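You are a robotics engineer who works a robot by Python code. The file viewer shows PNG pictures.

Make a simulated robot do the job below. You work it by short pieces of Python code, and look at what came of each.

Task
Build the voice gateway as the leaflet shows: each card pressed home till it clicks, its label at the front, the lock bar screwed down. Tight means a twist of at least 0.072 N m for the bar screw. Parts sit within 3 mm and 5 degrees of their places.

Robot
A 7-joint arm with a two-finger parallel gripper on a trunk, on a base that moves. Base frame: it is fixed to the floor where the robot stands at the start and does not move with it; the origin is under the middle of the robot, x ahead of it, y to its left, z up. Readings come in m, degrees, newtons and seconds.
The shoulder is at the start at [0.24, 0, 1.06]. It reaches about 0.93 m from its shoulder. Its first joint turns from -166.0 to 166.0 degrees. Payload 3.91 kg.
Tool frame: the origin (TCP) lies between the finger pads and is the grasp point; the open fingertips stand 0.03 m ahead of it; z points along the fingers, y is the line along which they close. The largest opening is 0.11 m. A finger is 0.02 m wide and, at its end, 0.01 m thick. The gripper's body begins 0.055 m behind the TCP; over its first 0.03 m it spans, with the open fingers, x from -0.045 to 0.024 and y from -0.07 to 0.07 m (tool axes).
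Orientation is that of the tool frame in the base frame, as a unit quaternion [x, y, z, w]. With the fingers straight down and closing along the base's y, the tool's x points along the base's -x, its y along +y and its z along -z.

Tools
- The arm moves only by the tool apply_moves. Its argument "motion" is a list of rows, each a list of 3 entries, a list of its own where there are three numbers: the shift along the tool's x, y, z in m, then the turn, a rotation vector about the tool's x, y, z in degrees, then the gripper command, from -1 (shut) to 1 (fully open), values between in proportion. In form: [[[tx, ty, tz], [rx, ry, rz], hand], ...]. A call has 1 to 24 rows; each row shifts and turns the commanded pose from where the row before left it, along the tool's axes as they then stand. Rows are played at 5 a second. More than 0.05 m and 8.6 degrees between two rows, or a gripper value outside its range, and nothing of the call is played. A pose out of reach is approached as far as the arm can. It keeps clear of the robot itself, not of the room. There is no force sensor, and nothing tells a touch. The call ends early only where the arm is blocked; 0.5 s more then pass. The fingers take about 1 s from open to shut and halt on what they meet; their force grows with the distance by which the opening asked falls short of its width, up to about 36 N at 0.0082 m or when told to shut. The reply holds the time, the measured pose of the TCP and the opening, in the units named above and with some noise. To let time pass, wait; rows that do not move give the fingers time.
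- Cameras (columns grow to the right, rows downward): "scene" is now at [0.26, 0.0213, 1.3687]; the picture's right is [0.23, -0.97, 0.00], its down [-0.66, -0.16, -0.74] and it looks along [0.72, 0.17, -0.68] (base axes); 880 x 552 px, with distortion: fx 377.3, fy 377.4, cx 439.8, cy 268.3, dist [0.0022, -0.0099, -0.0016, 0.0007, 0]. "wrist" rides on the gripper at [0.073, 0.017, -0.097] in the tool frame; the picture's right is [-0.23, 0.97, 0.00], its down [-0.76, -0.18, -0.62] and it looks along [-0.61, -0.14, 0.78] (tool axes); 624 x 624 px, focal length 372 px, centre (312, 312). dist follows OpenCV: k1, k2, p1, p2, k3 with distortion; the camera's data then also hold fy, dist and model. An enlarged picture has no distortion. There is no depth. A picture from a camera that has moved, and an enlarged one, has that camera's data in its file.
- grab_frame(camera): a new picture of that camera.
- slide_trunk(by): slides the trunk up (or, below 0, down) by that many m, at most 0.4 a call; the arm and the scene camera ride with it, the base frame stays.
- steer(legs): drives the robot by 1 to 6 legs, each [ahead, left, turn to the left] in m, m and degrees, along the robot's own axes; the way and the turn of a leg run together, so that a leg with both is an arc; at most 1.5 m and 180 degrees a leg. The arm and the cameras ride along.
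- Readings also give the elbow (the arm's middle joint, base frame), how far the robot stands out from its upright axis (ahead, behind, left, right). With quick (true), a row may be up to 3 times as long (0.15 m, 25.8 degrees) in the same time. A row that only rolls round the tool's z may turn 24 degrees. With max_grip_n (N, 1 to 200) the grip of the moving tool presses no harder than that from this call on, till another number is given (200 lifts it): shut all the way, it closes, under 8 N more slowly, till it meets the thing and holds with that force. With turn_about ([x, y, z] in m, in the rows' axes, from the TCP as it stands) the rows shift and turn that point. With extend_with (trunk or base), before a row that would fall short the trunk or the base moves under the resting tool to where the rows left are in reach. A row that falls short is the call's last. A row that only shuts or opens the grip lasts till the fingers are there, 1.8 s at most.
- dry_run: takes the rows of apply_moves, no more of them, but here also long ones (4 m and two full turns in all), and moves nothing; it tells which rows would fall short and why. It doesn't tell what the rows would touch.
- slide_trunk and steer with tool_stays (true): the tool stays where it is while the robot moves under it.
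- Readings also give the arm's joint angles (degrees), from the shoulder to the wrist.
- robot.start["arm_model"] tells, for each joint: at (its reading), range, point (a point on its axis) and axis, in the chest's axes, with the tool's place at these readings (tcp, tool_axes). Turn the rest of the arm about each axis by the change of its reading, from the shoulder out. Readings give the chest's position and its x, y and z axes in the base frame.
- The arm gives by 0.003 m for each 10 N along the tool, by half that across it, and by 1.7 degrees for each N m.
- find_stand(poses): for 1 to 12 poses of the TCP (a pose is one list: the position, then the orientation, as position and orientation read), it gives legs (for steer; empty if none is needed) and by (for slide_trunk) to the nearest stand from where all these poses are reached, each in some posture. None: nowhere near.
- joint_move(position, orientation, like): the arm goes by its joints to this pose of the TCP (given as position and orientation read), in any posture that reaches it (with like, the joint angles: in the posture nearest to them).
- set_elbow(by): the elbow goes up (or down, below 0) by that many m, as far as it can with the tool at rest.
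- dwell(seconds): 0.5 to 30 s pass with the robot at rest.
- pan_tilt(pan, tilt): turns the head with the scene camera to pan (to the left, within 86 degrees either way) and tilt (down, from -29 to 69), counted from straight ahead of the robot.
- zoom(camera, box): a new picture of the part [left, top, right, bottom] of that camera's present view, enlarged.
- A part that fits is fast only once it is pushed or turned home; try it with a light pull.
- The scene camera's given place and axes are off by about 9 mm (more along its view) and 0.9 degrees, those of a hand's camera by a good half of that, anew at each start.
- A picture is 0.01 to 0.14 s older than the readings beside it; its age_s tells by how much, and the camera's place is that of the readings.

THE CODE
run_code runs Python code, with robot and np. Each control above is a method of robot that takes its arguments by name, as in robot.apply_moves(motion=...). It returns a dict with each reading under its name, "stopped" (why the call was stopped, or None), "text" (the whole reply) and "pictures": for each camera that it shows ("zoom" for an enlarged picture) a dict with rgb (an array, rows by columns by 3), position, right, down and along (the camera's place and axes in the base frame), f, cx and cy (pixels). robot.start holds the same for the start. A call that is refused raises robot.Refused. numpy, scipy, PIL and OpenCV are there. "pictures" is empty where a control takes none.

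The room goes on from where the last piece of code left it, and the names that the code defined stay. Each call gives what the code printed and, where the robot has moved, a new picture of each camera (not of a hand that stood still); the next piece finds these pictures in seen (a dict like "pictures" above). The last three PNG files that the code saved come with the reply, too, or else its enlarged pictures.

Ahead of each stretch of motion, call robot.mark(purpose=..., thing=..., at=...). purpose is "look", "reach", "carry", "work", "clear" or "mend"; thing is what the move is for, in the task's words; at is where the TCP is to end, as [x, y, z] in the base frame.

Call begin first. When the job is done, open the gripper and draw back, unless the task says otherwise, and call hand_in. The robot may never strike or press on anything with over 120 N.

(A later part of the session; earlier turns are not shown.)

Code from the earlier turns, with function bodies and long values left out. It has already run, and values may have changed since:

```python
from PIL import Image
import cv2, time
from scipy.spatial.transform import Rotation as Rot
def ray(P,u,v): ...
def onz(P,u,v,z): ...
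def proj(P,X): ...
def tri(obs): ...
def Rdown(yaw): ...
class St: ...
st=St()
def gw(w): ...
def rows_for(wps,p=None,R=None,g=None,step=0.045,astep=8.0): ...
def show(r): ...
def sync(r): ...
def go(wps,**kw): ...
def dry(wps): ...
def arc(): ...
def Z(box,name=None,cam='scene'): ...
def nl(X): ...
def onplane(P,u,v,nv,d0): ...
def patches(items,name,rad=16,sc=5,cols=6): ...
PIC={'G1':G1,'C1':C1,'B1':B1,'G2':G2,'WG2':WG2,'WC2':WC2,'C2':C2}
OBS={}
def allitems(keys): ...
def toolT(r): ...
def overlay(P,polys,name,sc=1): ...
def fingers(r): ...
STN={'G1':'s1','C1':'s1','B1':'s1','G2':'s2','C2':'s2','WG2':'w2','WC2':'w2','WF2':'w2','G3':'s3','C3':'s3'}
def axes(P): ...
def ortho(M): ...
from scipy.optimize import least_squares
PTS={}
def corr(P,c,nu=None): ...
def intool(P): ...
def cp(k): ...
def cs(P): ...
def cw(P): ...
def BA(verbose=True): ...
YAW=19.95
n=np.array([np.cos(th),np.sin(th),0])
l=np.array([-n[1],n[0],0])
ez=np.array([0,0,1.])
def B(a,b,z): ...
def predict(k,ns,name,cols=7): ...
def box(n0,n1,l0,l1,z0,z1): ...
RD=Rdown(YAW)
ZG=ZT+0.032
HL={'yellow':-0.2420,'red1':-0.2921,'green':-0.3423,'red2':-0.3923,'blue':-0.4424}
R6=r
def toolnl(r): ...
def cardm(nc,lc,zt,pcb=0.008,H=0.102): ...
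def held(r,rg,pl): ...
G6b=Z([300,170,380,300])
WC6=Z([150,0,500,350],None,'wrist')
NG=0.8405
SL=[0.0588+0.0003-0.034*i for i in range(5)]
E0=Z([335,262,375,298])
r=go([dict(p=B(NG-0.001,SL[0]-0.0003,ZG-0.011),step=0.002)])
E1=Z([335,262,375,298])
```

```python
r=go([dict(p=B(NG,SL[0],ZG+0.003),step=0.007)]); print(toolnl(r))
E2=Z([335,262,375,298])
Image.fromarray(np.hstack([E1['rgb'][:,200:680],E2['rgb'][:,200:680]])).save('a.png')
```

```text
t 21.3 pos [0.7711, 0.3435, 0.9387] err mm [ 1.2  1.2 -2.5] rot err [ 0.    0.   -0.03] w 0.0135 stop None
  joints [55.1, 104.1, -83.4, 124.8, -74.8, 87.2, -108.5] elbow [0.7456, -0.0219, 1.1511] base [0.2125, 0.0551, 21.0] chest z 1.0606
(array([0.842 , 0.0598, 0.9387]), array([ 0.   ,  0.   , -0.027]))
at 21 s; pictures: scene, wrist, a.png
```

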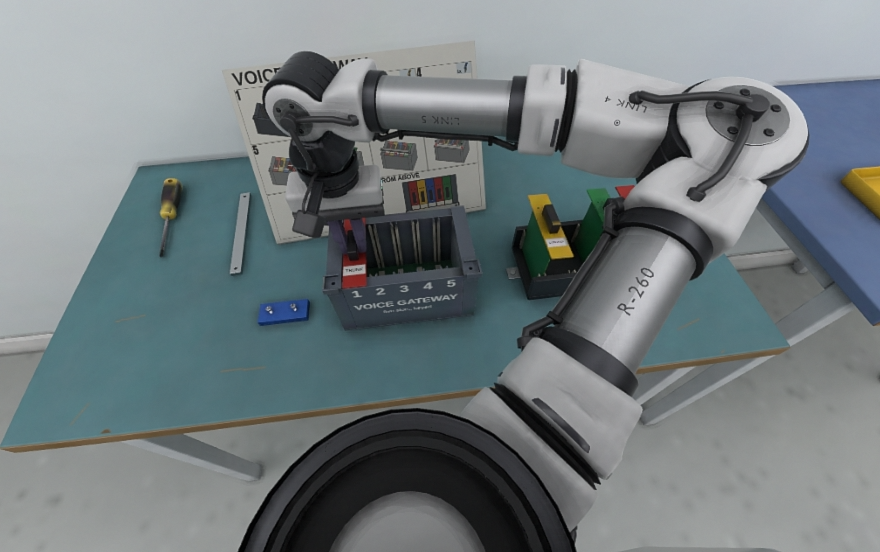

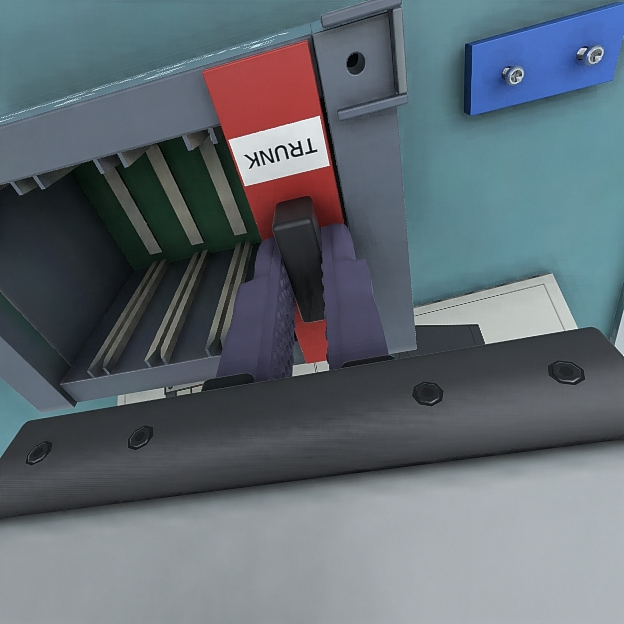

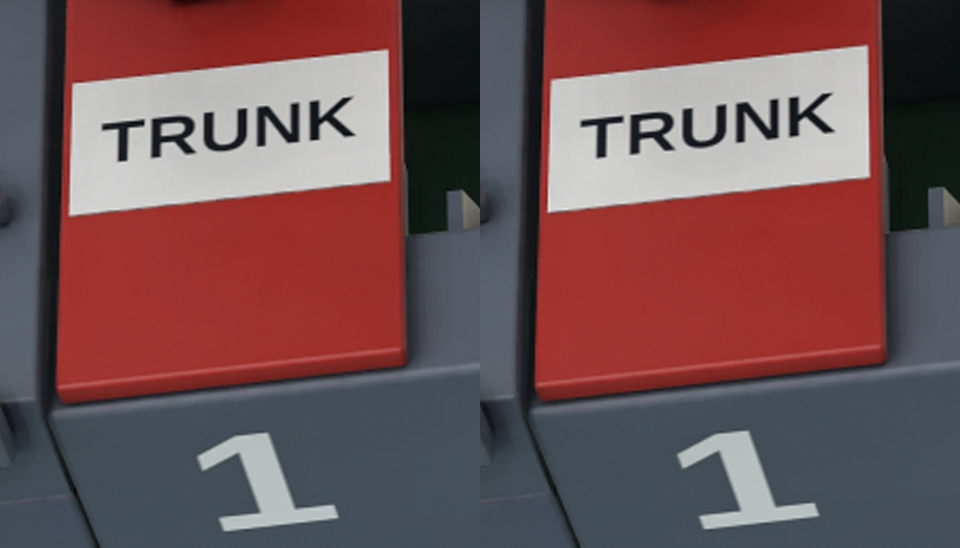

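```python
R8=r
WG8=Z([0,0,440,440],None,'wrist'); WS8=Z([450,0,624,174],None,'wrist'); WH8=Z([280,0,440,160],None,'wrist'); G8=Z([315,200,495,335])
PIC.update(WG8=WG8,WS8=WS8,WH8=WH8,G8=G8); STN.update(WG8='w8',WS8='w8',WH8='w8',G8='s3')
it=predict('WG8',['gRL','gRRi','r4','r5','r6','r7','r8','r9'],0)+predict('WH8',['hL'],0)+predict('G8',['hL','hR','gRR'],0); patches(it,'a.png',cols=6,rad=16)
NH=0.8508; GO=gw(0.023)
def release_to(lfrom,nfrom,lto,name_from,name_to):
    robot.mark(purpose='clear',thing=name_from,at=list(map(float,B(nfrom,lfrom,ZG+0.04))))
    rows,p,R,g=rows_for([dict(p=B(nfrom,lfrom,ZG+0.0005),g=GO,gnow=True),dict(n=2),dict(p=B(nfrom,lfrom,ZG+0.034),step=0.02)])
    r=go([dict(p=B(nfrom,lfrom,ZG+0.0005),g=gw(0.021),gnow=True),dict(n=3),dict(p=B(nfrom,lfrom,ZG+0.036),step=0.02)])
    robot.mark(purpose='reach',thing=name_to,at=list(map(float,B(NH,lto,ZG))))
    return go([dict(p=B(nfrom,lfrom-0.025,ZG+0.052),g=gw(0.026),gnow=True),dict(p=B(NH,lto+0.025,ZG+0.052)),dict(p=B(NH,lto+0.004,ZG+0.043)),dict(p=B(NH,lto,ZG+0.03)),dict(p=B(NH,lto,ZG+0.008),step=0.012),dict(p=B(NH,lto,ZG),step=0.004),dict(g=-1)])
r=release_to(0.0595,0.8415,HL['yellow'],'red TRUNK card','yellow CONTROL card'); print(toolnl(r)); RG=r
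```

```text
WG8 {'gRL': (592.0, 493.0), 'gRRi': (105.0, 576.0), 'r4': (317.0, 489.0), 'r5': (292.0, 494.0), 'r6': (230.0, 505.0), 'r7': (206.0, 510.0), 'r8': (146.0, 520.0), 'r9': (124.0, 525.0)}
WH8 {'hL': (297.0, 230.0)}
G8 {'hL': (148.0, 338.0), 'hR': (706.0, 276.0), 'gRR': (678.0, 21.0)}
t 23.0 pos [0.7704, 0.3424, 0.9741] err mm [-0.3 -0.6 -0.1] rot err [ 0.    0.   -0.03] w 0.0213 stop None
  joints [55.3, 106.2, -79.0, 123.1, -70.6, 90.1, -109.3] elbow [0.743, -0.0173, 1.1672] base [0.2126, 0.0551, 21.0] chest z 1.0611
t 27.3 pos [0.8817, 0.0639, 0.9384] err mm [-0.6  1.1  0.2] rot err [ 0.36 -0.05 -0.03] w 0.0132 stop None
  joints [88.4, 94.5, -80.6, 112.2, -82.0, 96.6, -154.0] elbow [0.6068, -0.1701, 1.0945] base [0.2126, 0.0551, 21.0] chest z 1.0618
(array([ 0.8506, -0.2408,  0.9384]), array([ 0.3187, -0.1724, -0.027 ]))
at 27 s; pictures: scene, wrist, a.png
```

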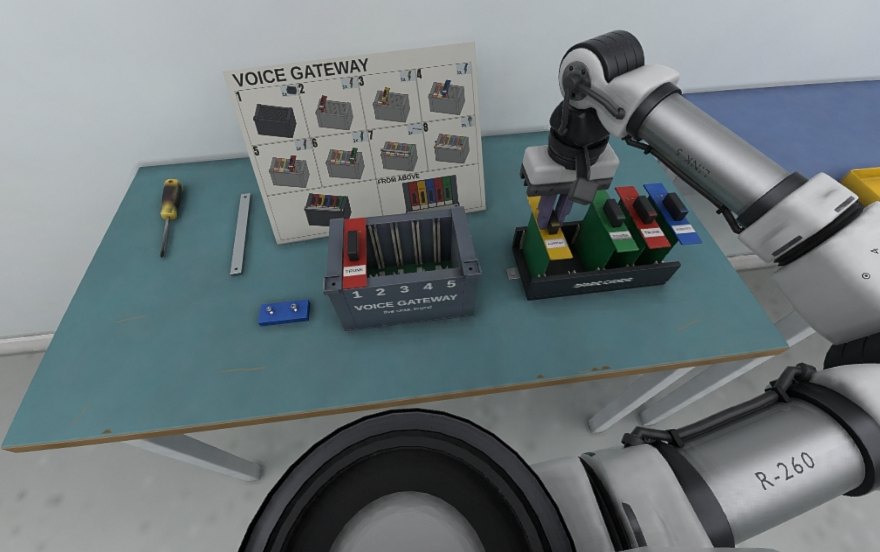

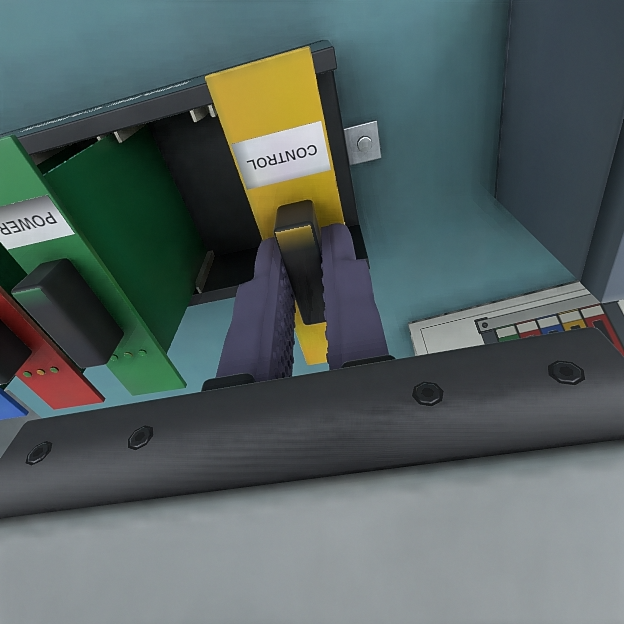

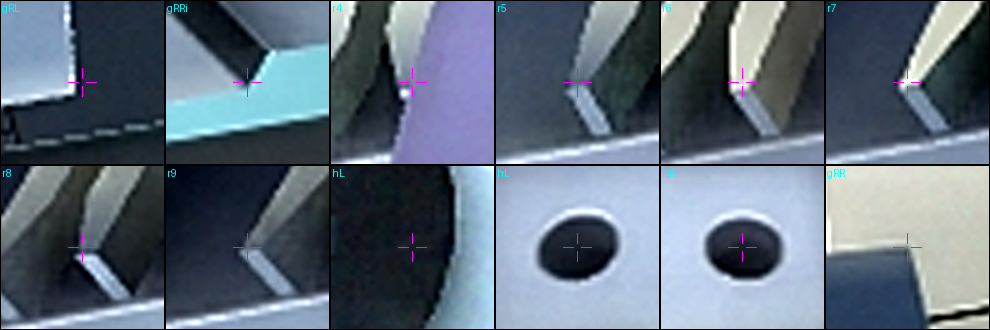

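```python
from scipy.ndimage import map_coordinates, gaussian_filter
def fitedge(P,a,b,rng=14,N=40):
    im=gaussian_filter(P['rgb'].astype(float),(0.7,0.7,0)); a=np.array(a,float);b=np.array(b,float); t=(b-a)/np.linalg.norm(b-a); nn=np.array([-t[1],t[0]])
    s=np.arange(-rng,rng+0.01,0.25); pts=[]
    for f in np.linspace(0,1,N):
        c=a+(b-a)*f; q=c[None]+s[:,None]*nn
        v=np.stack([map_coordinates(im[...,k],[q[:,1],q[:,0]],order=1) for k in range(3)],1)
        ch=v/(v.sum(1,keepdims=True)+30); gr=np.linalg.norm(np.gradient(ch,axis=0),axis=1); pts.append(q[np.argmax(gr)])
    pts=np.array(pts,np.float32); L=cv2.fitLine(pts,cv2.DIST_L1,0,0.01,0.01).ravel(); return L
def isect(L1,L2):
    t=np.linalg.solve(np.array([L1[:2],-L2[:2]]).T,L2[2:]-L1[2:]); return L1[2:]+t[0]*L1[:2]
def card_in_hand(P,zt):
    F=fitedge(P,(120,123),(260,81)); Ll=fitedge(P,(285,95),(312,215),rng=8); Lr=fitedge(P,(105,155),(135,235),rng=8)
    a,b=isect(F,Ll),isect(F,Lr); Q=cw(intool(P)); A=onz(Q,*a,zt);Bb=onz(Q,*b,zt)
    m=(A+Bb)/2; print('corners',a,b,'front mid (tool) mm',m*1000,'width',np.linalg.norm(A-Bb)*1000,'yaw',np.degrees(np.arctan2((A-Bb)[0],(A-Bb)[1]))); return m
OBS['WG8']=dict(gRL=(590.5,495.3),r5=(292.3,495.7),r6=(229.8,507),r7=(206,511),r8=(146.6,521.8),r9=(124.4,526.2),gRRi=(105,576.8))
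mr=card_in_hand(WC6,0.9391-0.9068)
Wy=Z([150,0,500,350],'a.png','wrist'); my=card_in_hand(Wy,RG['position'][2]-0.9068)
BA(False); print([nl(PTS[k]) for k in('hL','hR','r0','r9')])
```

```text
corners [283.6965  70.2176] [ 91.8262 126.5872] front mid (tool) mm [67.5979  0.0425 32.3   ] width 33.49712277944827 yaw 0.0626688367436168
corners [284.9376  78.9912] [ 94.988  134.9907] front mid (tool) mm [66.4222  0.1132 31.6   ] width 33.22088576331874 yaw 0.19362687195424302
rms 0.36517349757679285 big []
s [6.2 0.1 8.1] [-0.06 -0.32  0.8 ] sd [1.  1.2 1.2] [0.12 0.1  0.08]
w [ 0.4  2.5 -4. ] [-0.38  0.39  0.49] sd [0.3 0.5 1. ] [0.14 0.09 0.08]
finger [0.0091 0.8226 0.037 ]
[array([0.7823, 0.0876, 0.9079]), array([ 0.7825, -0.1064,  0.9078]), array([0.8864, 0.0713, 0.9036]), array([ 0.8865, -0.0742,  0.9036])]
at 27 s; pictures: a.png
```

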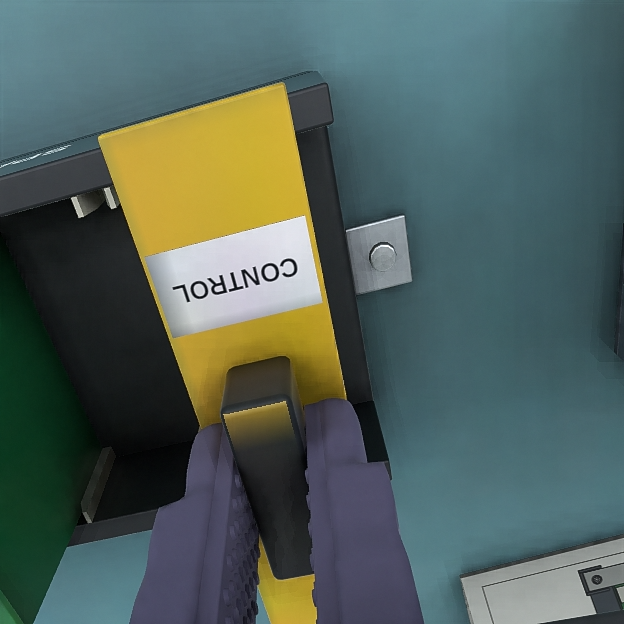

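```python
SL=[0.0592-0.034*i for i in range(5)]; NF=0.7744
def carry(name,l0,slot,m,zg):
    nt=NF+m[0]; lt=SL[slot]-m[1]; st.tn,st.tl,st.zg=nt,lt,zg
    robot.mark(purpose='carry',thing=name,at=list(map(float,B(nt,lt,zg))))
    return go([dict(p=B(NH,l0,ZG+0.015),step=0.015),dict(p=B(NH,l0,ZG+0.125),step=0.03),dict(p=B(NH,l0+0.008,ZG+0.148)),dict(p=B(NH,l0+0.04,ZG+0.156)),dict(p=B(nt-0.001,lt-0.035,ZG+0.147)),dict(p=B(nt-0.001,lt-0.008,ZG+0.138)),dict(p=B(nt-0.001,lt-0.0005,ZG+0.127)),dict(p=B(nt-0.001,lt-0.0005,zg+0.1165))])
r=carry('yellow CONTROL card',HL['yellow'],1,my,RG['position'][2]); print(toolnl(r),st.tn,st.tl)
Z([320,200,420,300],'a.png'); P=Z([150,0,500,350],None,'wrist'); card_in_hand(P,my[2])
```

```text
t 30.7 pos [0.7803, 0.3095, 1.0542] err mm [-0.7 -0.2 -0.7] rot err [ 0.04 -0.23 -0.03] w 0.0132 stop None
  joints [61.6, 111.7, -70.1, 118.5, -61.6, 95.9, -116.3] elbow [0.7065, -0.0396, 1.2061] base [0.2126, 0.0551, 21.0] chest z 1.0621
(array([0.8391, 0.0247, 1.0542]), array([-0.0397, -0.2257, -0.027 ])) 0.8408222389191408 0.025086775958961485
corners [284.8505  80.279 ] [ 94.8511 135.5566] front mid (tool) mm [66.3298  0.1136 31.6   ] width 33.2216299373573 yaw -0.006207429148988619
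at 31 s; pictures: scene, wrist, a.png
```

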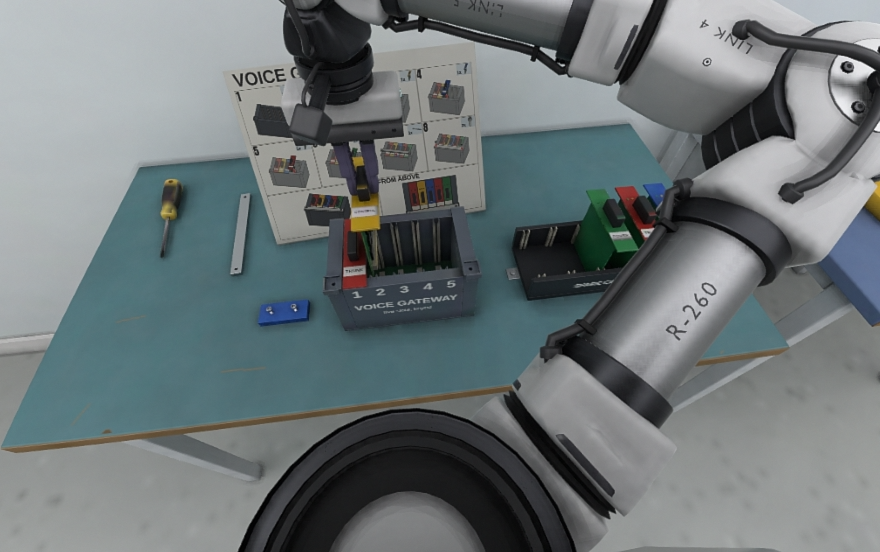

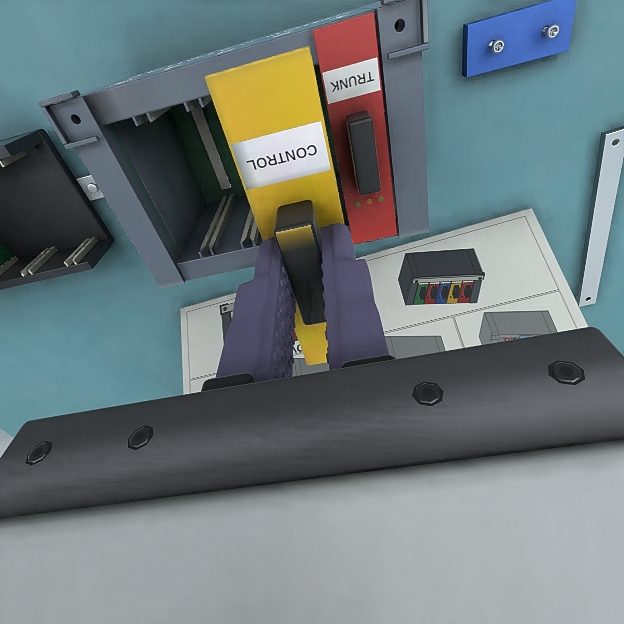

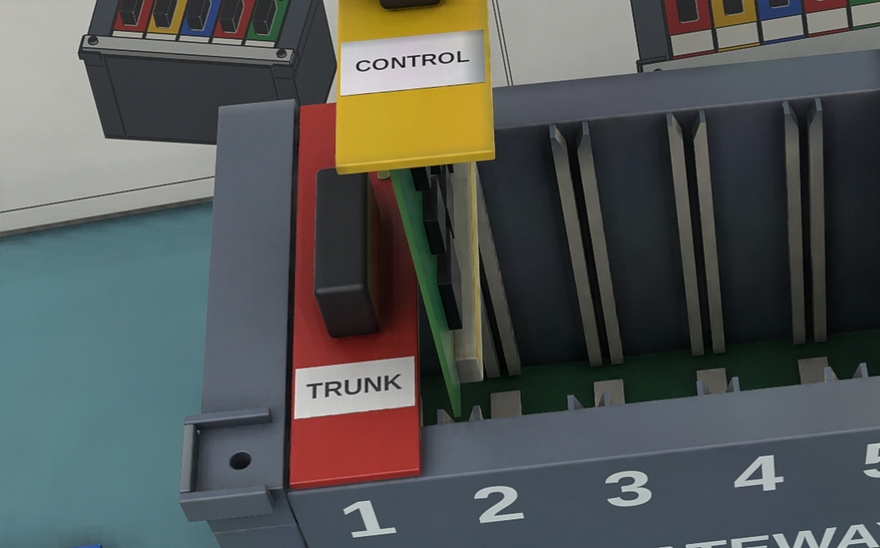

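```python
def insert(name,dn=0,dl=0,box_=None):
    nt,lt,zg=st.tn,st.tl,st.zg
    robot.mark(purpose='work',thing=name,at=list(map(float,B(nt,lt,zg))))
    r=go([dict(p=B(nt+dn,lt+dl,zg+0.1125)),dict(p=B(nt+dn,lt+dl,zg+0.098),step=0.005)])
    if r['position'][2]-st.p[2]>0.002 or r['stopped']: print('RESISTANCE'); return r
    r=go([dict(p=B(nt-0.0003,lt,zg+0.014),step=0.018),dict(p=B(nt-0.0003,lt,zg-0.002),step=0.006),dict(p=B(nt-0.0003,lt,zg-0.011),step=0.003)]); print('pressed',toolnl(r))
    z1=r['position'][2]; E1=Z(box_)
    r=go([dict(p=B(nt,lt,z1+0.0025),step=0.007)]); print('pulled',toolnl(r)); E2=Z(box_)
    Image.fromarray(np.hstack([E1['rgb'][:,140:740],E2['rgb'][:,140:740]])).save('a.png'); return r
r=insert('yellow CONTROL card',dn=-0.0003,dl=-0.0003,box_=[345,255,400,300])
```

```text
t 31.9 pos [0.7814, 0.3081, 1.036] err mm [-0.2 -2.  -0.4] rot err [ 0.13 -0.09 -0.03] w 0.0132 stop None
  joints [61.5, 110.5, -71.9, 120.0, -63.4, 94.4, -115.8] elbow [0.7132, -0.0462, 1.1974] base [0.2126, 0.0551, 21.0] chest z 1.0621
t 34.3 pos [0.7812, 0.3097, 0.9389] err mm [-0.3 -0.7 11.5] rot err [-0.07 -0.25 -0.14] w 0.0132 stop None
  joints [60.4, 104.8, -84.0, 125.7, -74.6, 86.3, -113.1] elbow [0.7273, -0.0474, 1.1585] base [0.2126, 0.055, 21.0] chest z 1.0613
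pressed (array([0.84  , 0.0246, 0.9389]), array([-0.1526, -0.2059, -0.1398]))
t 35.2 pos [0.7812, 0.3097, 0.9389] err mm [-0.6 -0.8 -2.5] rot err [ 0.04 -0.23 -0.14] w 0.0132 stop None
  joints [60.8, 105.0, -83.5, 126.0, -74.4, 86.4, -113.1] elbow [0.7254, -0.0456, 1.1573] base [0.2125, 0.0551, 21.0] chest z 1.0603
pulled (array([0.84  , 0.0246, 0.9389]), array([-0.0397, -0.2257, -0.1398]))
at 35 s; pictures: scene, wrist, a.png
```

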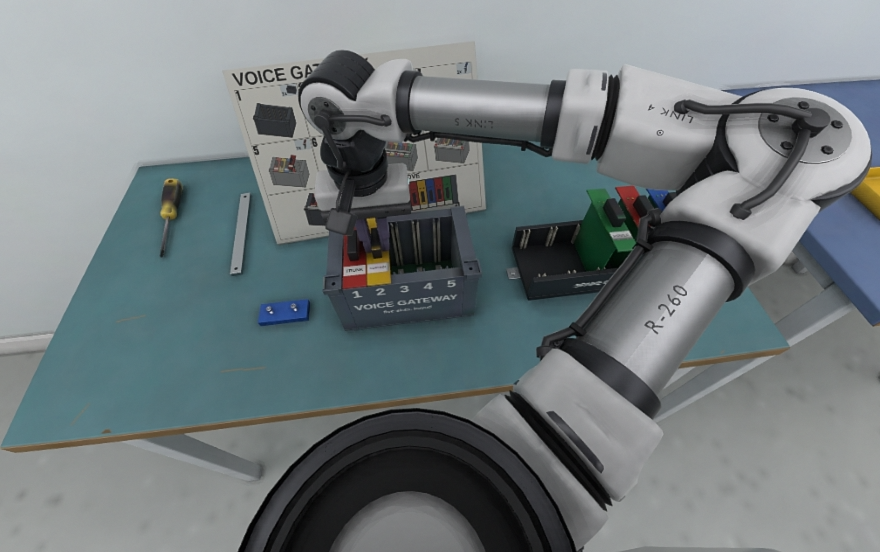

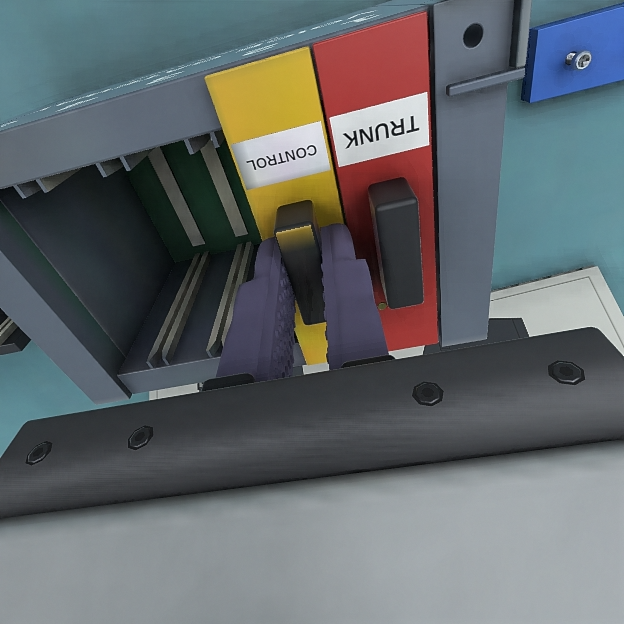

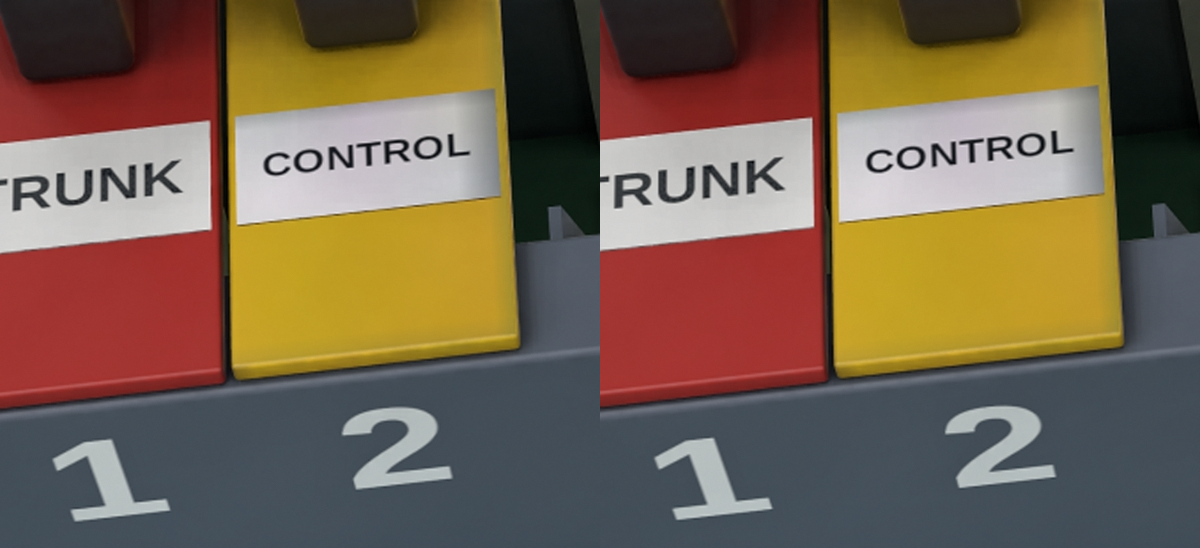

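```python
lto=HL['blue']
r_=dry([dict(p=B(st.tn,st.tl,ZG+0.05)),dict(p=B(NH,-0.1,ZG+0.05)),dict(p=B(NH,-0.2,ZG+0.05)),dict(p=B(NH,-0.3,ZG+0.05)),dict(p=B(NH,lto,ZG+0.05)),dict(p=B(NH,lto,ZG)),dict(p=B(NH,lto,ZG+0.156))])
AM=robot.start['arm_model']
def FK(q,full=False):
    T=np.eye(4); pts=[]
    for i in range(7):
        pts.append((T@np.r_[AM['point'][i],1])[:3])
        a=np.array(AM['axis'][i]);a/=np.linalg.norm(a); Rm=Rot.from_rotvec(a*np.radians(q[i]-AM['at'][i])).as_matrix(); M=np.eye(4);M[:3,:3]=Rm;M[:3,3]=np.array(AM['point'][i])-Rm@np.array(AM['point'][i]); T=T@M
    p=(T@np.r_[AM['tcp'],1])[:3]; R=T[:3,:3]@ortho(np.array(AM['tool_axes']).T)
    return (p,R,pts) if full else (p,R)
def chest(r): return np.array(r['chest position']),ortho(np.array(r['chest axes']).T)
LO,HI=np.array(AM['range']).T
def IK(p,R,q0,r=None,elbow_z=None,w=1e-3):
    c,C=chest(r or st.last); pc=C.T@(np.array(p)-c); Rc=C.T@R.as_matrix()
    def f(q):
        P,Rm,pts=FK(q,True); e=[(P-pc)*100,Rot.from_matrix(Rm@Rc.T).as_rotvec()*30,(q-q0)*w]
        if elbow_z is not None: e.append([(c[2]+pts[3][2]-elbow_z)*5])
        return np.concatenate(e)
    s=least_squares(f,np.clip(q0,LO+0.1,HI-0.1),bounds=(LO,HI)); return s.x,np.abs(s.fun[:6]).max()
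print(np.array(r['chest axes']))
for ez_ in (1.05,1.1,1.15,1.2): print(ez_,IK(B(NH,lto,ZG),RD,np.array(RG['joint angles']),elbow_z=ez_))
```

```text
would fall short: row 5, 6, 7 (row 5: joint 7 at its end (1 is at the shoulder); short by 0.082 m and 0.0 degrees; another posture of the arm reaches the last pose; with extend_with the robot looks for a place from which the rows are in reach)
[[ 0.9323  0.3616 -0.0006]
 [-0.3616  0.9323 -0.0001]
 [ 0.0006  0.0003  1.    ]]
1.05 (array([  91.973 ,   92.8154,  -81.0257,   91.3633,  -90.134 ,   98.3459, -172.    ]), np.float64(3.862272969416474))
1.1 (array([  92.0042,   93.034 ,  -81.2406,   91.3682,  -89.9427,   98.1251, -172.    ]), np.float64(3.8600746862739608))
1.15 (array([  92.0345,   93.2521,  -81.4543,   91.373 ,  -89.7512,   97.9058, -172.    ]), np.float64(3.858116355673788))
1.2 (array([  92.0645,   93.4728,  -81.6706,   91.3788,  -89.5583,   97.6835, -172.    ]), np.float64(3.856233203029294))
at 35 s; pictures: scene, wrist
```

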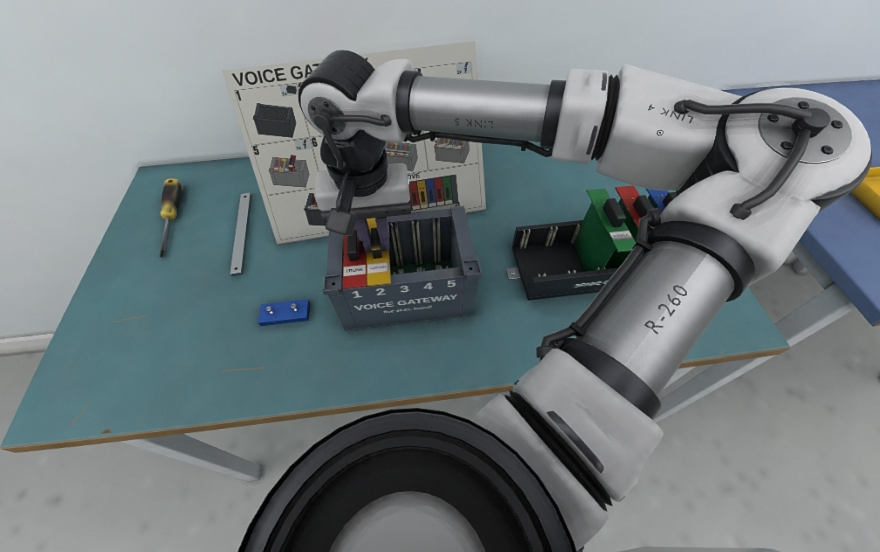

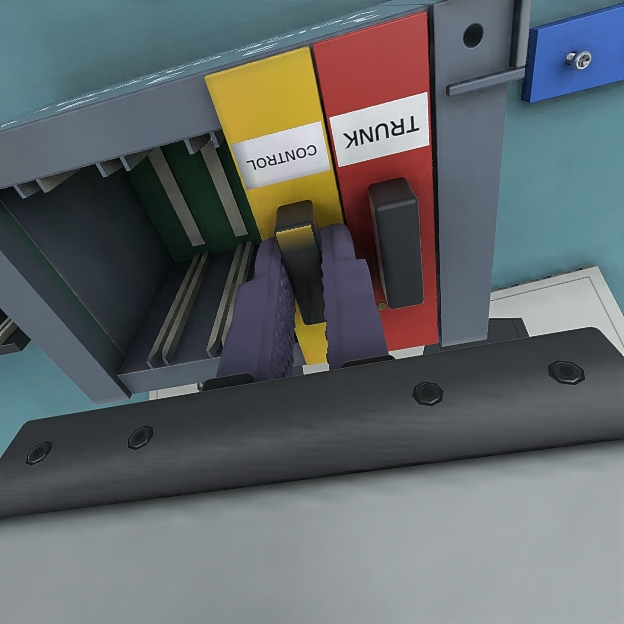

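```python
RF=Rdown(YAW-180)
def path_roll(pts,y0,y1,g=None,ease=False):
    # even steps along a polyline with the yaw running from y0 to y1
    pts=np.array(pts); s=np.r_[0,np.cumsum(np.linalg.norm(np.diff(pts,axis=0),axis=1))]
    N=int(max(np.ceil(abs(y1-y0)/8.3),np.ceil(s[-1]/0.042))); out=[]
    for k in range(1,N+1):
        u=k/N*s[-1]; w=dict(p=np.array([np.interp(u,s,pts[:,j]) for j in range(3)]),R=Rdown(y0+(y1-y0)*k/N),astep=8.5)
        if g is not None: w.update(g=g,gnow=True)
        out.append(w)
    return out
def release(name,nf,lf):
    robot.mark(purpose='clear',thing=name,at=list(map(float,B(nf,lf,ZG+0.04))))
    return go([dict(p=B(nf,lf,ZG+0.0007),g=gw(0.020),gnow=True),dict(n=3),dict(p=B(nf,lf,ZG+0.04),step=0.02)])
release('yellow CONTROL card',0.8405,0.025)
wp=path_roll([st.p,B(0.84,-0.01,ZG+0.06),B(NH,lto+0.03,ZG+0.06),B(NH,lto,ZG+0.04)],YAW,YAW-180,g=gw(0.026))
d=dry(wp+[dict(p=B(NH,lto,ZG)),dict(p=B(NH,lto,ZG+0.156))])
if 'every row' in d['text']:
    robot.mark(purpose='reach',thing='blue AGENTS card',at=list(map(float,B(NH,lto,ZG))))
    r=go(wp); R9=r
    WC9=Z([100,0,560,400],'a.png','wrist')
```

```text
t 36.8 pos [0.7821, 0.3096, 0.98] err mm [ 0.6 -0.7  1.8] rot err [ 0.04 -0.23 -0.14] w 0.0202 stop None
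  joints [61.2, 107.2, -78.5, 124.0, -69.6, 89.6, -114.2] elbow [0.7203, -0.0468, 1.17] base [0.2125, 0.0551, 21.0] chest z 1.0609
every row is in reach
t 41.7 pos [0.9496, -0.1273, 0.9797] err mm [-1.1 -1.7  1.5] rot err [-0.11 -0.02  0.2 ] w 0.0261 stop None
  joints [90.5, 108.9, -93.7, 80.6, -70.8, 89.5, -9.5] elbow [0.5901, -0.1573, 1.1763] base [0.2125, 0.0551, 21.0] chest z 1.061
at 42 s; pictures: scene, wrist, a.png
```

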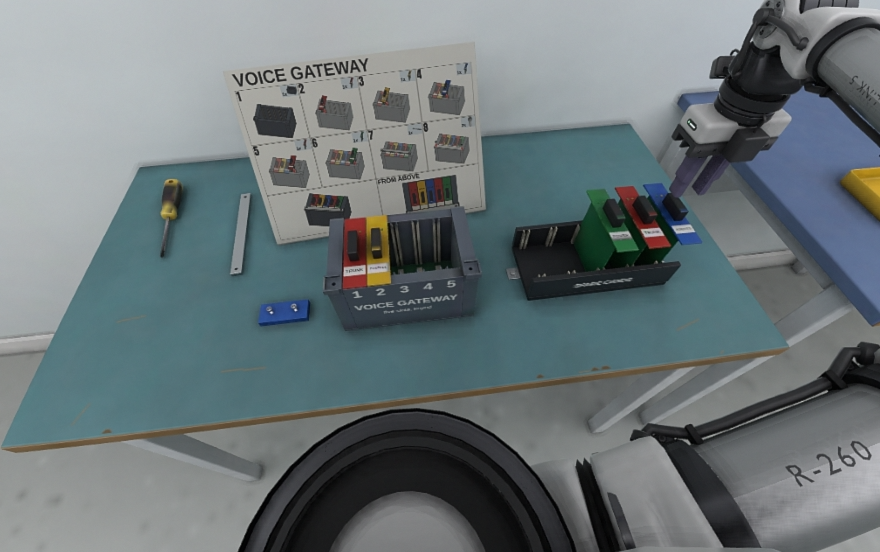

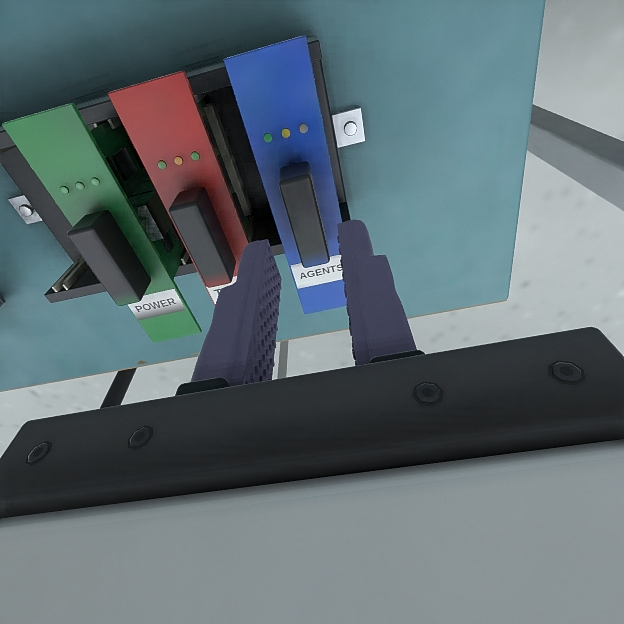

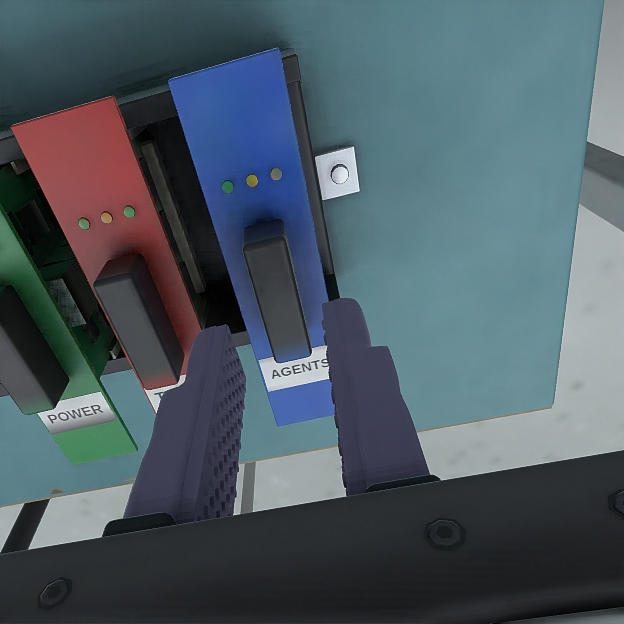

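```python
WC9=Z([0,20,340,360],None,'wrist'); PIC['WC9']=WC9; STN['WC9']='w9'
it=predict('WC9',['c5RL','c5led','c4RL','c4RR','c4led','c3led','c3FL','c3FR','bolt'],0); patches(it,'a.png',cols=5,rad=18)
```

```text
WC9 {'c5RL': (411.0, 70.0), 'c5led': (489.0, 217.0), 'c4RL': (199.0, 131.0), 'c4RR': (333.0, 97.0), 'c4led': (296.0, 266.0), 'c3led': (118.0, 310.0), 'c3FL': (281.0, 590.0), 'c3FR': (367.0, 574.0), 'bolt': (46.0, 351.0)}
at 42 s; pictures: a.png
```

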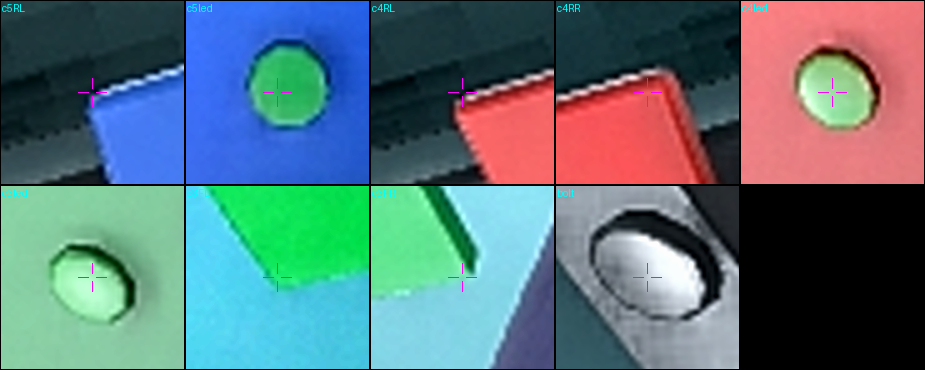

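```python
OBS['WC9']=dict(c5RL=(411,72.3),c5led=(491.2,216.2),c4RL=(198.3,133.8),c4RR=(335,95.5),c4led=(296.6,266),c3led=(117.5,312),c3FL=(280.7,592.3),c3FR=(367.6,574.2),bolt=(46.2,350.3))
BA(False); print([nl(PTS[k]) for k in('hL','hR','r0','r9','c5RL','c4RL','c4FL')])
def toolnl(r): 
    p,R=toolT(r); return nl(p),np.round(np.degrees((R*st.R.inv()).as_rotvec())@np.array([n,l,ez]).T,2)
r=go([dict(p=B(NH+0.0004,lto+0.0004,ZG+0.008),step=0.012),dict(p=B(NH+0.0004,lto+0.0004,ZG-0.0005),step=0.0045),dict(g=-1)]); RG=r; print(toolnl(r))
P=Z([150,0,500,350],'b.png','wrist'); m=card_in_hand(P,RG['position'][2]-0.9068)
def carryF(name,l0,slot,m,zg):
    nt=0.8406-(m[0]-0.0666); lt=SL[slot]+m[1]; st.tn,st.tl,st.zg=nt,lt,zg
    robot.mark(purpose='carry',thing=name,at=list(map(float,B(nt,lt,zg))))
    return go([dict(p=B(NH,l0,ZG+0.015),step=0.015),dict(p=B(NH,l0,ZG+0.125),step=0.03),dict(p=B(NH,l0+0.006,ZG+0.15)),dict(p=B(NH,l0+0.035,ZG+0.16)),dict(p=B(nt,lt-0.035,ZG+0.15)),dict(p=B(nt,lt-0.008,ZG+0.139)),dict(p=B(nt,lt-0.0003,ZG+0.127)),dict(p=B(nt,lt-0.0003,zg+0.1165))])
if 0.011<r['gripper_width']<0.015 and abs(m[0]-0.0666)<0.003:
    r=carryF('blue AGENTS card',lto,2,m,RG['position'][2]); print(toolnl(r),st.tn,st.tl)
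    Z([345,200,445,300],'a.png'); P=Z([150,0,500,350],None,'wrist'); card_in_hand(P,m[2])
```

```text
rms 0.36250426047158935 big []
s [6.  0.1 7.8] [-0.05 -0.3   0.8 ] sd [0.9 1.1 1. ] [0.11 0.09 0.07]
w [ 0.4  2.5 -4.2] [-0.41  0.4   0.49] sd [0.2 0.4 0.7] [0.11 0.08 0.07]
finger [0.0247 0.8525 0.0414]
[array([0.7823, 0.0876, 0.908 ]), array([ 0.7825, -0.1064,  0.908 ]), array([0.8864, 0.0713, 0.9037]), array([ 0.8865, -0.0742,  0.9037]), array([ 0.9164, -0.4263,  0.9073]), array([ 0.9164, -0.3763,  0.9073]), array([ 0.7847, -0.3759,  0.9073])]
t 43.7 pos [0.9497, -0.1237, 0.9384] err mm [-1.2  1.3  0.7] rot err [0.23 0.04 0.09] w 0.0136 stop None
  joints [90.6, 106.0, -96.1, 82.6, -73.1, 86.3, -8.3] elbow [0.5912, -0.1659, 1.1576] base [0.2125, 0.0551, 21.0] chest z 1.061
(array([ 0.8505, -0.4403,  0.9384]), array([ 0.23, -0.04,  0.09]))
corners [284.244   78.7268] [ 93.4103 133.7461] front mid (tool) mm [66.671   0.0179 31.6   ] width 33.33297825934366 yaw -0.13596266066621585
t 48.2 pos [0.7944, 0.2799, 1.0555] err mm [1.2 1.6 0.6] rot err [-0.02  0.11  0.09] w 0.0132 stop None
  joints [66.9, 113.5, -70.8, 118.2, -60.3, 94.5, 57.6] elbow [0.6847, -0.0644, 1.2181] base [0.2126, 0.0551, 21.0] chest z 1.0612
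(array([ 0.8422, -0.0079,  1.0555]), array([0.02, 0.11, 0.09])) 0.8405290254993746 -0.008782089993240746
corners [283.1743  78.2567] [ 95.6316 133.0078] front mid (tool) mm [66.7274  0.1453 31.6   ] width 32.76795040764526 yaw 0.016508497325223463
at 48 s; pictures: scene, wrist, b.png, a.png
```

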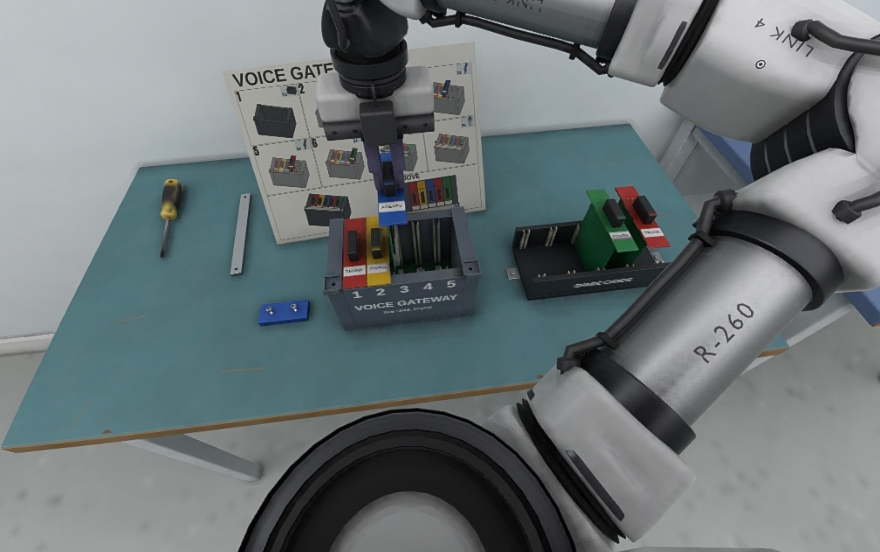

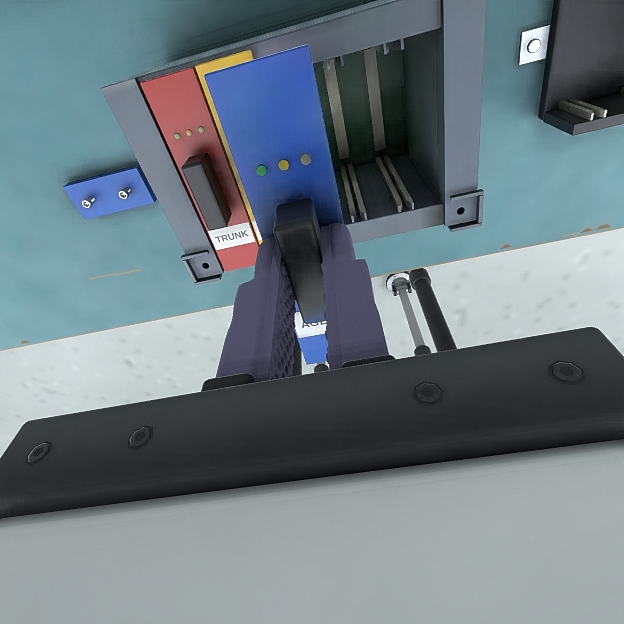

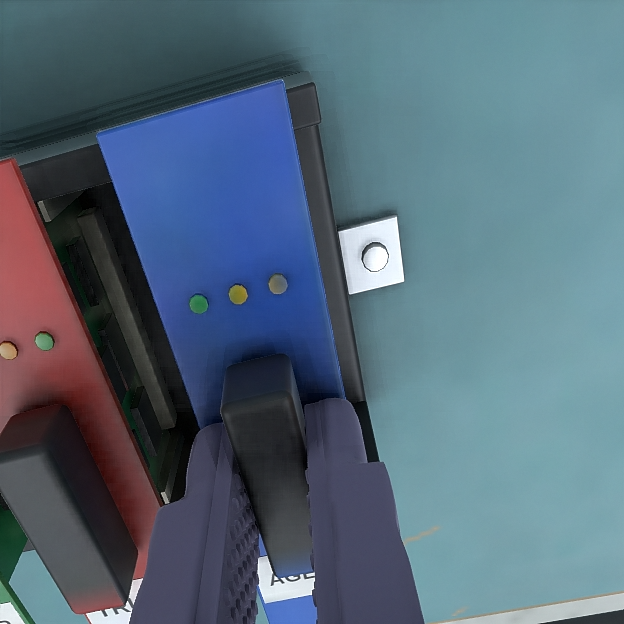

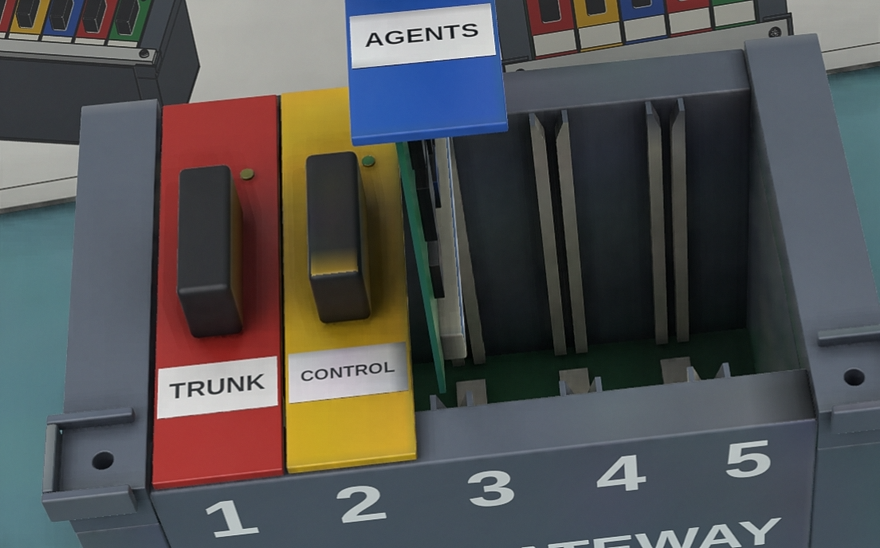

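```python
def corner(P,u,v,r,zg,ref):
    # board corner and a known gateway point from the same picture
    Q=cs(P); z=r['position'][2]-zg+0.9068-0.1161
    off=nl(onz(Q,*ref[1],PTS[ref[0]][2]))-nl(PTS[ref[0]])
    return nl(onz(Q,u,v,z))-off,off
P=Z([345,200,445,300]); print(corner(P,442,391,r,st.zg,('hL',(103,461))))
print('red at first hover',corner(G6b,453.8,408.3,R6,0.9391,('hL',(411.8,478.3))), toolnl(R6)[0])
patches([('c',P,442,391),('h',P,103,461)],'a.png')
WG10=Z([80,0,500,300],None,'wrist'); PIC['WG10']=WG10; STN['WG10']='w10'
it=predict('WG10',['hL','hR','gRL','gRLi','r6','r7','r8','r9'],0); patches(it,'b.png',cols=8,rad=14)
```

```text
(array([0.7927, 0.0006, 0.9078]), array([-0.0004, -0.0001,  0.    ]))
red at first hover (array([0.7925, 0.0692, 0.9301]), array([-0.0001, -0.    ,  0.    ])) [0.8414 0.061  1.0785]
WG10 {'hL': (187.0, 397.0), 'hR': (565.0, 317.0), 'gRL': (31.0, 134.0), 'gRLi': (82.0, 120.0), 'r6': (366.0, 108.0), 'r7': (391.0, 101.0), 'r8': (454.0, 85.0), 'r9': (479.0, 77.0)}
at 48 s; pictures: a.png, b.png
```

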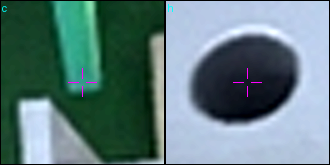

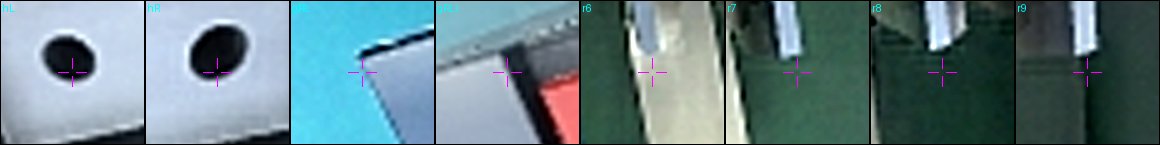

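```python
OBS['WG10']=dict(hL=(186.4,394),hR=(565.2,313),gRL=(30.6,131),gRLi=(81.2,116.7),r7=(389.8,98),r8=(453.6,80.4),r9=(478.8,73.4))
r=insert('blue AGENTS card',dn=0.0,dl=-0.0004,box_=[368,252,423,297])
```

```text
t 49.4 pos [0.7933, 0.2774, 1.0369] err mm [ 0.1 -0.8  0.5] rot err [-0.02  0.11  0.09] w 0.0132 stop None
  joints [67.2, 112.3, -72.7, 120.1, -62.1, 92.8, 58.1] elbow [0.6898, -0.0679, 1.2064] base [0.2126, 0.0551, 21.0] chest z 1.0612
t 51.9 pos [0.7935, 0.277, 0.9391] err mm [ 0.7 -1.4 11.7] rot err [-0.11 -0.02  0.09] w 0.0132 stop None
  joints [65.9, 106.4, -84.7, 126.0, -73.6, 84.8, 61.2] elbow [0.7045, -0.0714, 1.1649] base [0.2125, 0.0551, 21.0] chest z 1.0614
pressed (array([ 0.8404, -0.0104,  0.9391]), array([-0.11,  0.02,  0.09]))
t 52.8 pos [0.7935, 0.277, 0.9391] err mm [ 0.4 -1.5 -2.5] rot err [-0.11 -0.02  0.09] w 0.0132 stop None
  joints [66.3, 106.6, -84.3, 126.3, -73.3, 84.8, 61.2] elbow [0.7025, -0.0711, 1.1676] base [0.2126, 0.0551, 21.0] chest z 1.0602
pulled (array([ 0.8404, -0.0104,  0.9391]), array([-0.11,  0.02,  0.09]))
at 53 s; pictures: scene, wrist, a.png
```

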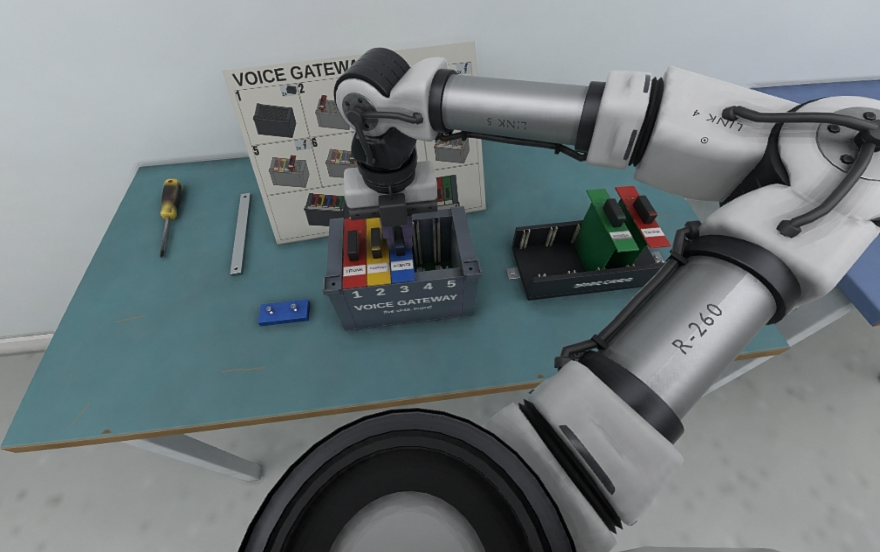

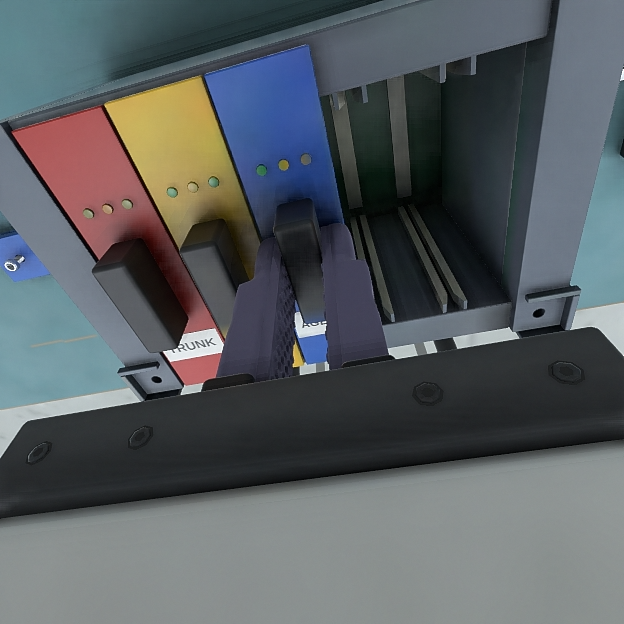

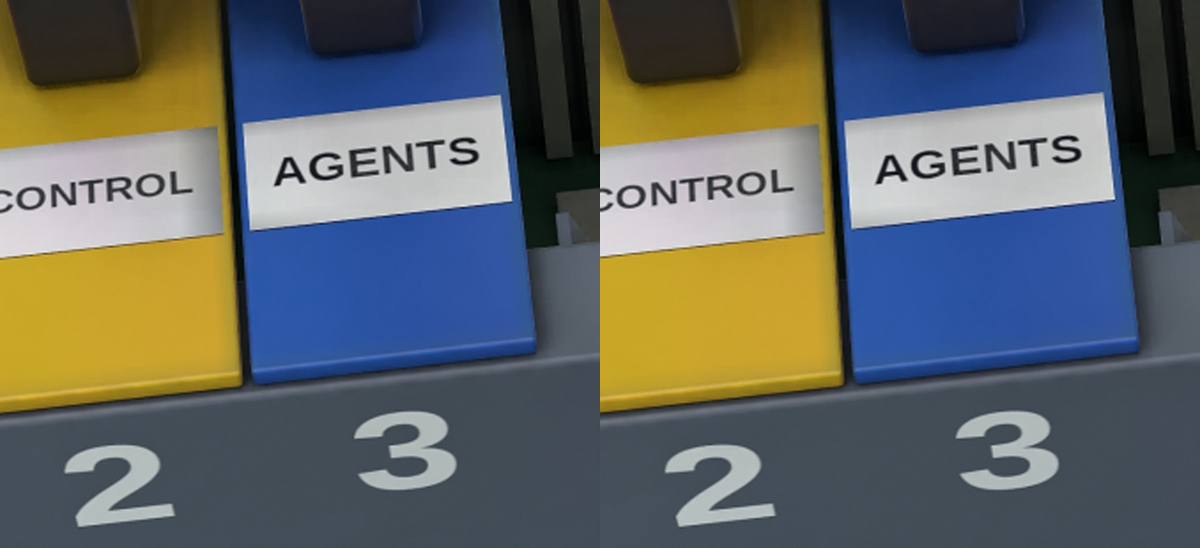

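```python
def fetch(name,lto):
    robot.mark(purpose='reach',thing=name,at=list(map(float,B(NH,lto,ZG))))
    nf,lf,_=nl(st.p)
    r=go([dict(p=B(nf,lf-0.025,ZG+0.054),g=gw(0.026),gnow=True),dict(p=B(NH,lto+0.025,ZG+0.054)),dict(p=B(NH,lto+0.004,ZG+0.044)),dict(p=B(NH,lto,ZG+0.03)),dict(p=B(NH,lto,ZG+0.008),step=0.012),dict(p=B(NH,lto,ZG-0.0003),step=0.0045),dict(g=-1)])
    P=Z([150,0,500,350],'b.png','wrist'); return r,card_in_hand(P,r['position'][2]-0.9068)
release('blue AGENTS card',0.8405,-0.0095)
RG,m=fetch('second red TRUNK card',HL['red2'])
if 0.011<RG['gripper_width']<0.015 and abs(m[0]-0.0666)<0.003:
    r=carryF('second red TRUNK card',HL['red2'],3,m,RG['position'][2]); print(toolnl(r),st.tn,st.tl)
    P4=Z([375,200,475,300],'a.png'); P=Z([150,0,500,350],None,'wrist'); card_in_hand(P,m[2])
```

```text
t 54.5 pos [0.7909, 0.278, 0.9785] err mm [-2.4  0.2  0.3] rot err [-0.11 -0.02  0.09] w 0.0202 stop None
  joints [66.8, 109.1, -79.3, 124.3, -68.4, 87.8, 60.0] elbow [0.6972, -0.073, 1.1831] base [0.2126, 0.0551, 21.0] chest z 1.0616
t 58.6 pos [0.9337, -0.0767, 0.9397] err mm [0.1 1.8 1.8] rot err [0.11 0.02 0.09] w 0.0136 stop None
  joints [91.9, 97.3, -85.1, 91.8, -82.4, 94.6, 1.6] elbow [0.5857, -0.1777, 1.1087] base [0.2125, 0.0551, 21.0] chest z 1.0619
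corners [284.2108  79.9682] [ 94.3425 134.6383] front mid (tool) mm [66.4415 -0.1285 32.9   ] width 33.51207515881086 yaw -0.14096809841713878
t 62.7 pos [0.8029, 0.2453, 1.0565] err mm [-2.2 -0.9  0.3] rot err [-0.11 -0.02  0.09] w 0.013 stop None
  joints [72.2, 113.7, -70.7, 118.0, -60.2, 94.6, 52.3] elbow [0.6669, -0.087, 1.2154] base [0.2126, 0.0551, 21.0] chest z 1.0616
(array([ 0.8384, -0.0434,  1.0565]), array([-0.11,  0.02,  0.09])) 0.8407584967451458 -0.04292852863081894
corners [284.0887  79.3787] [ 95.9604 134.3007] front mid (tool) mm [66.4732  0.0158 32.9   ] width 33.22112417374793 yaw 0.029598544455087514
at 63 s; pictures: scene, wrist, b.png, a.png
```

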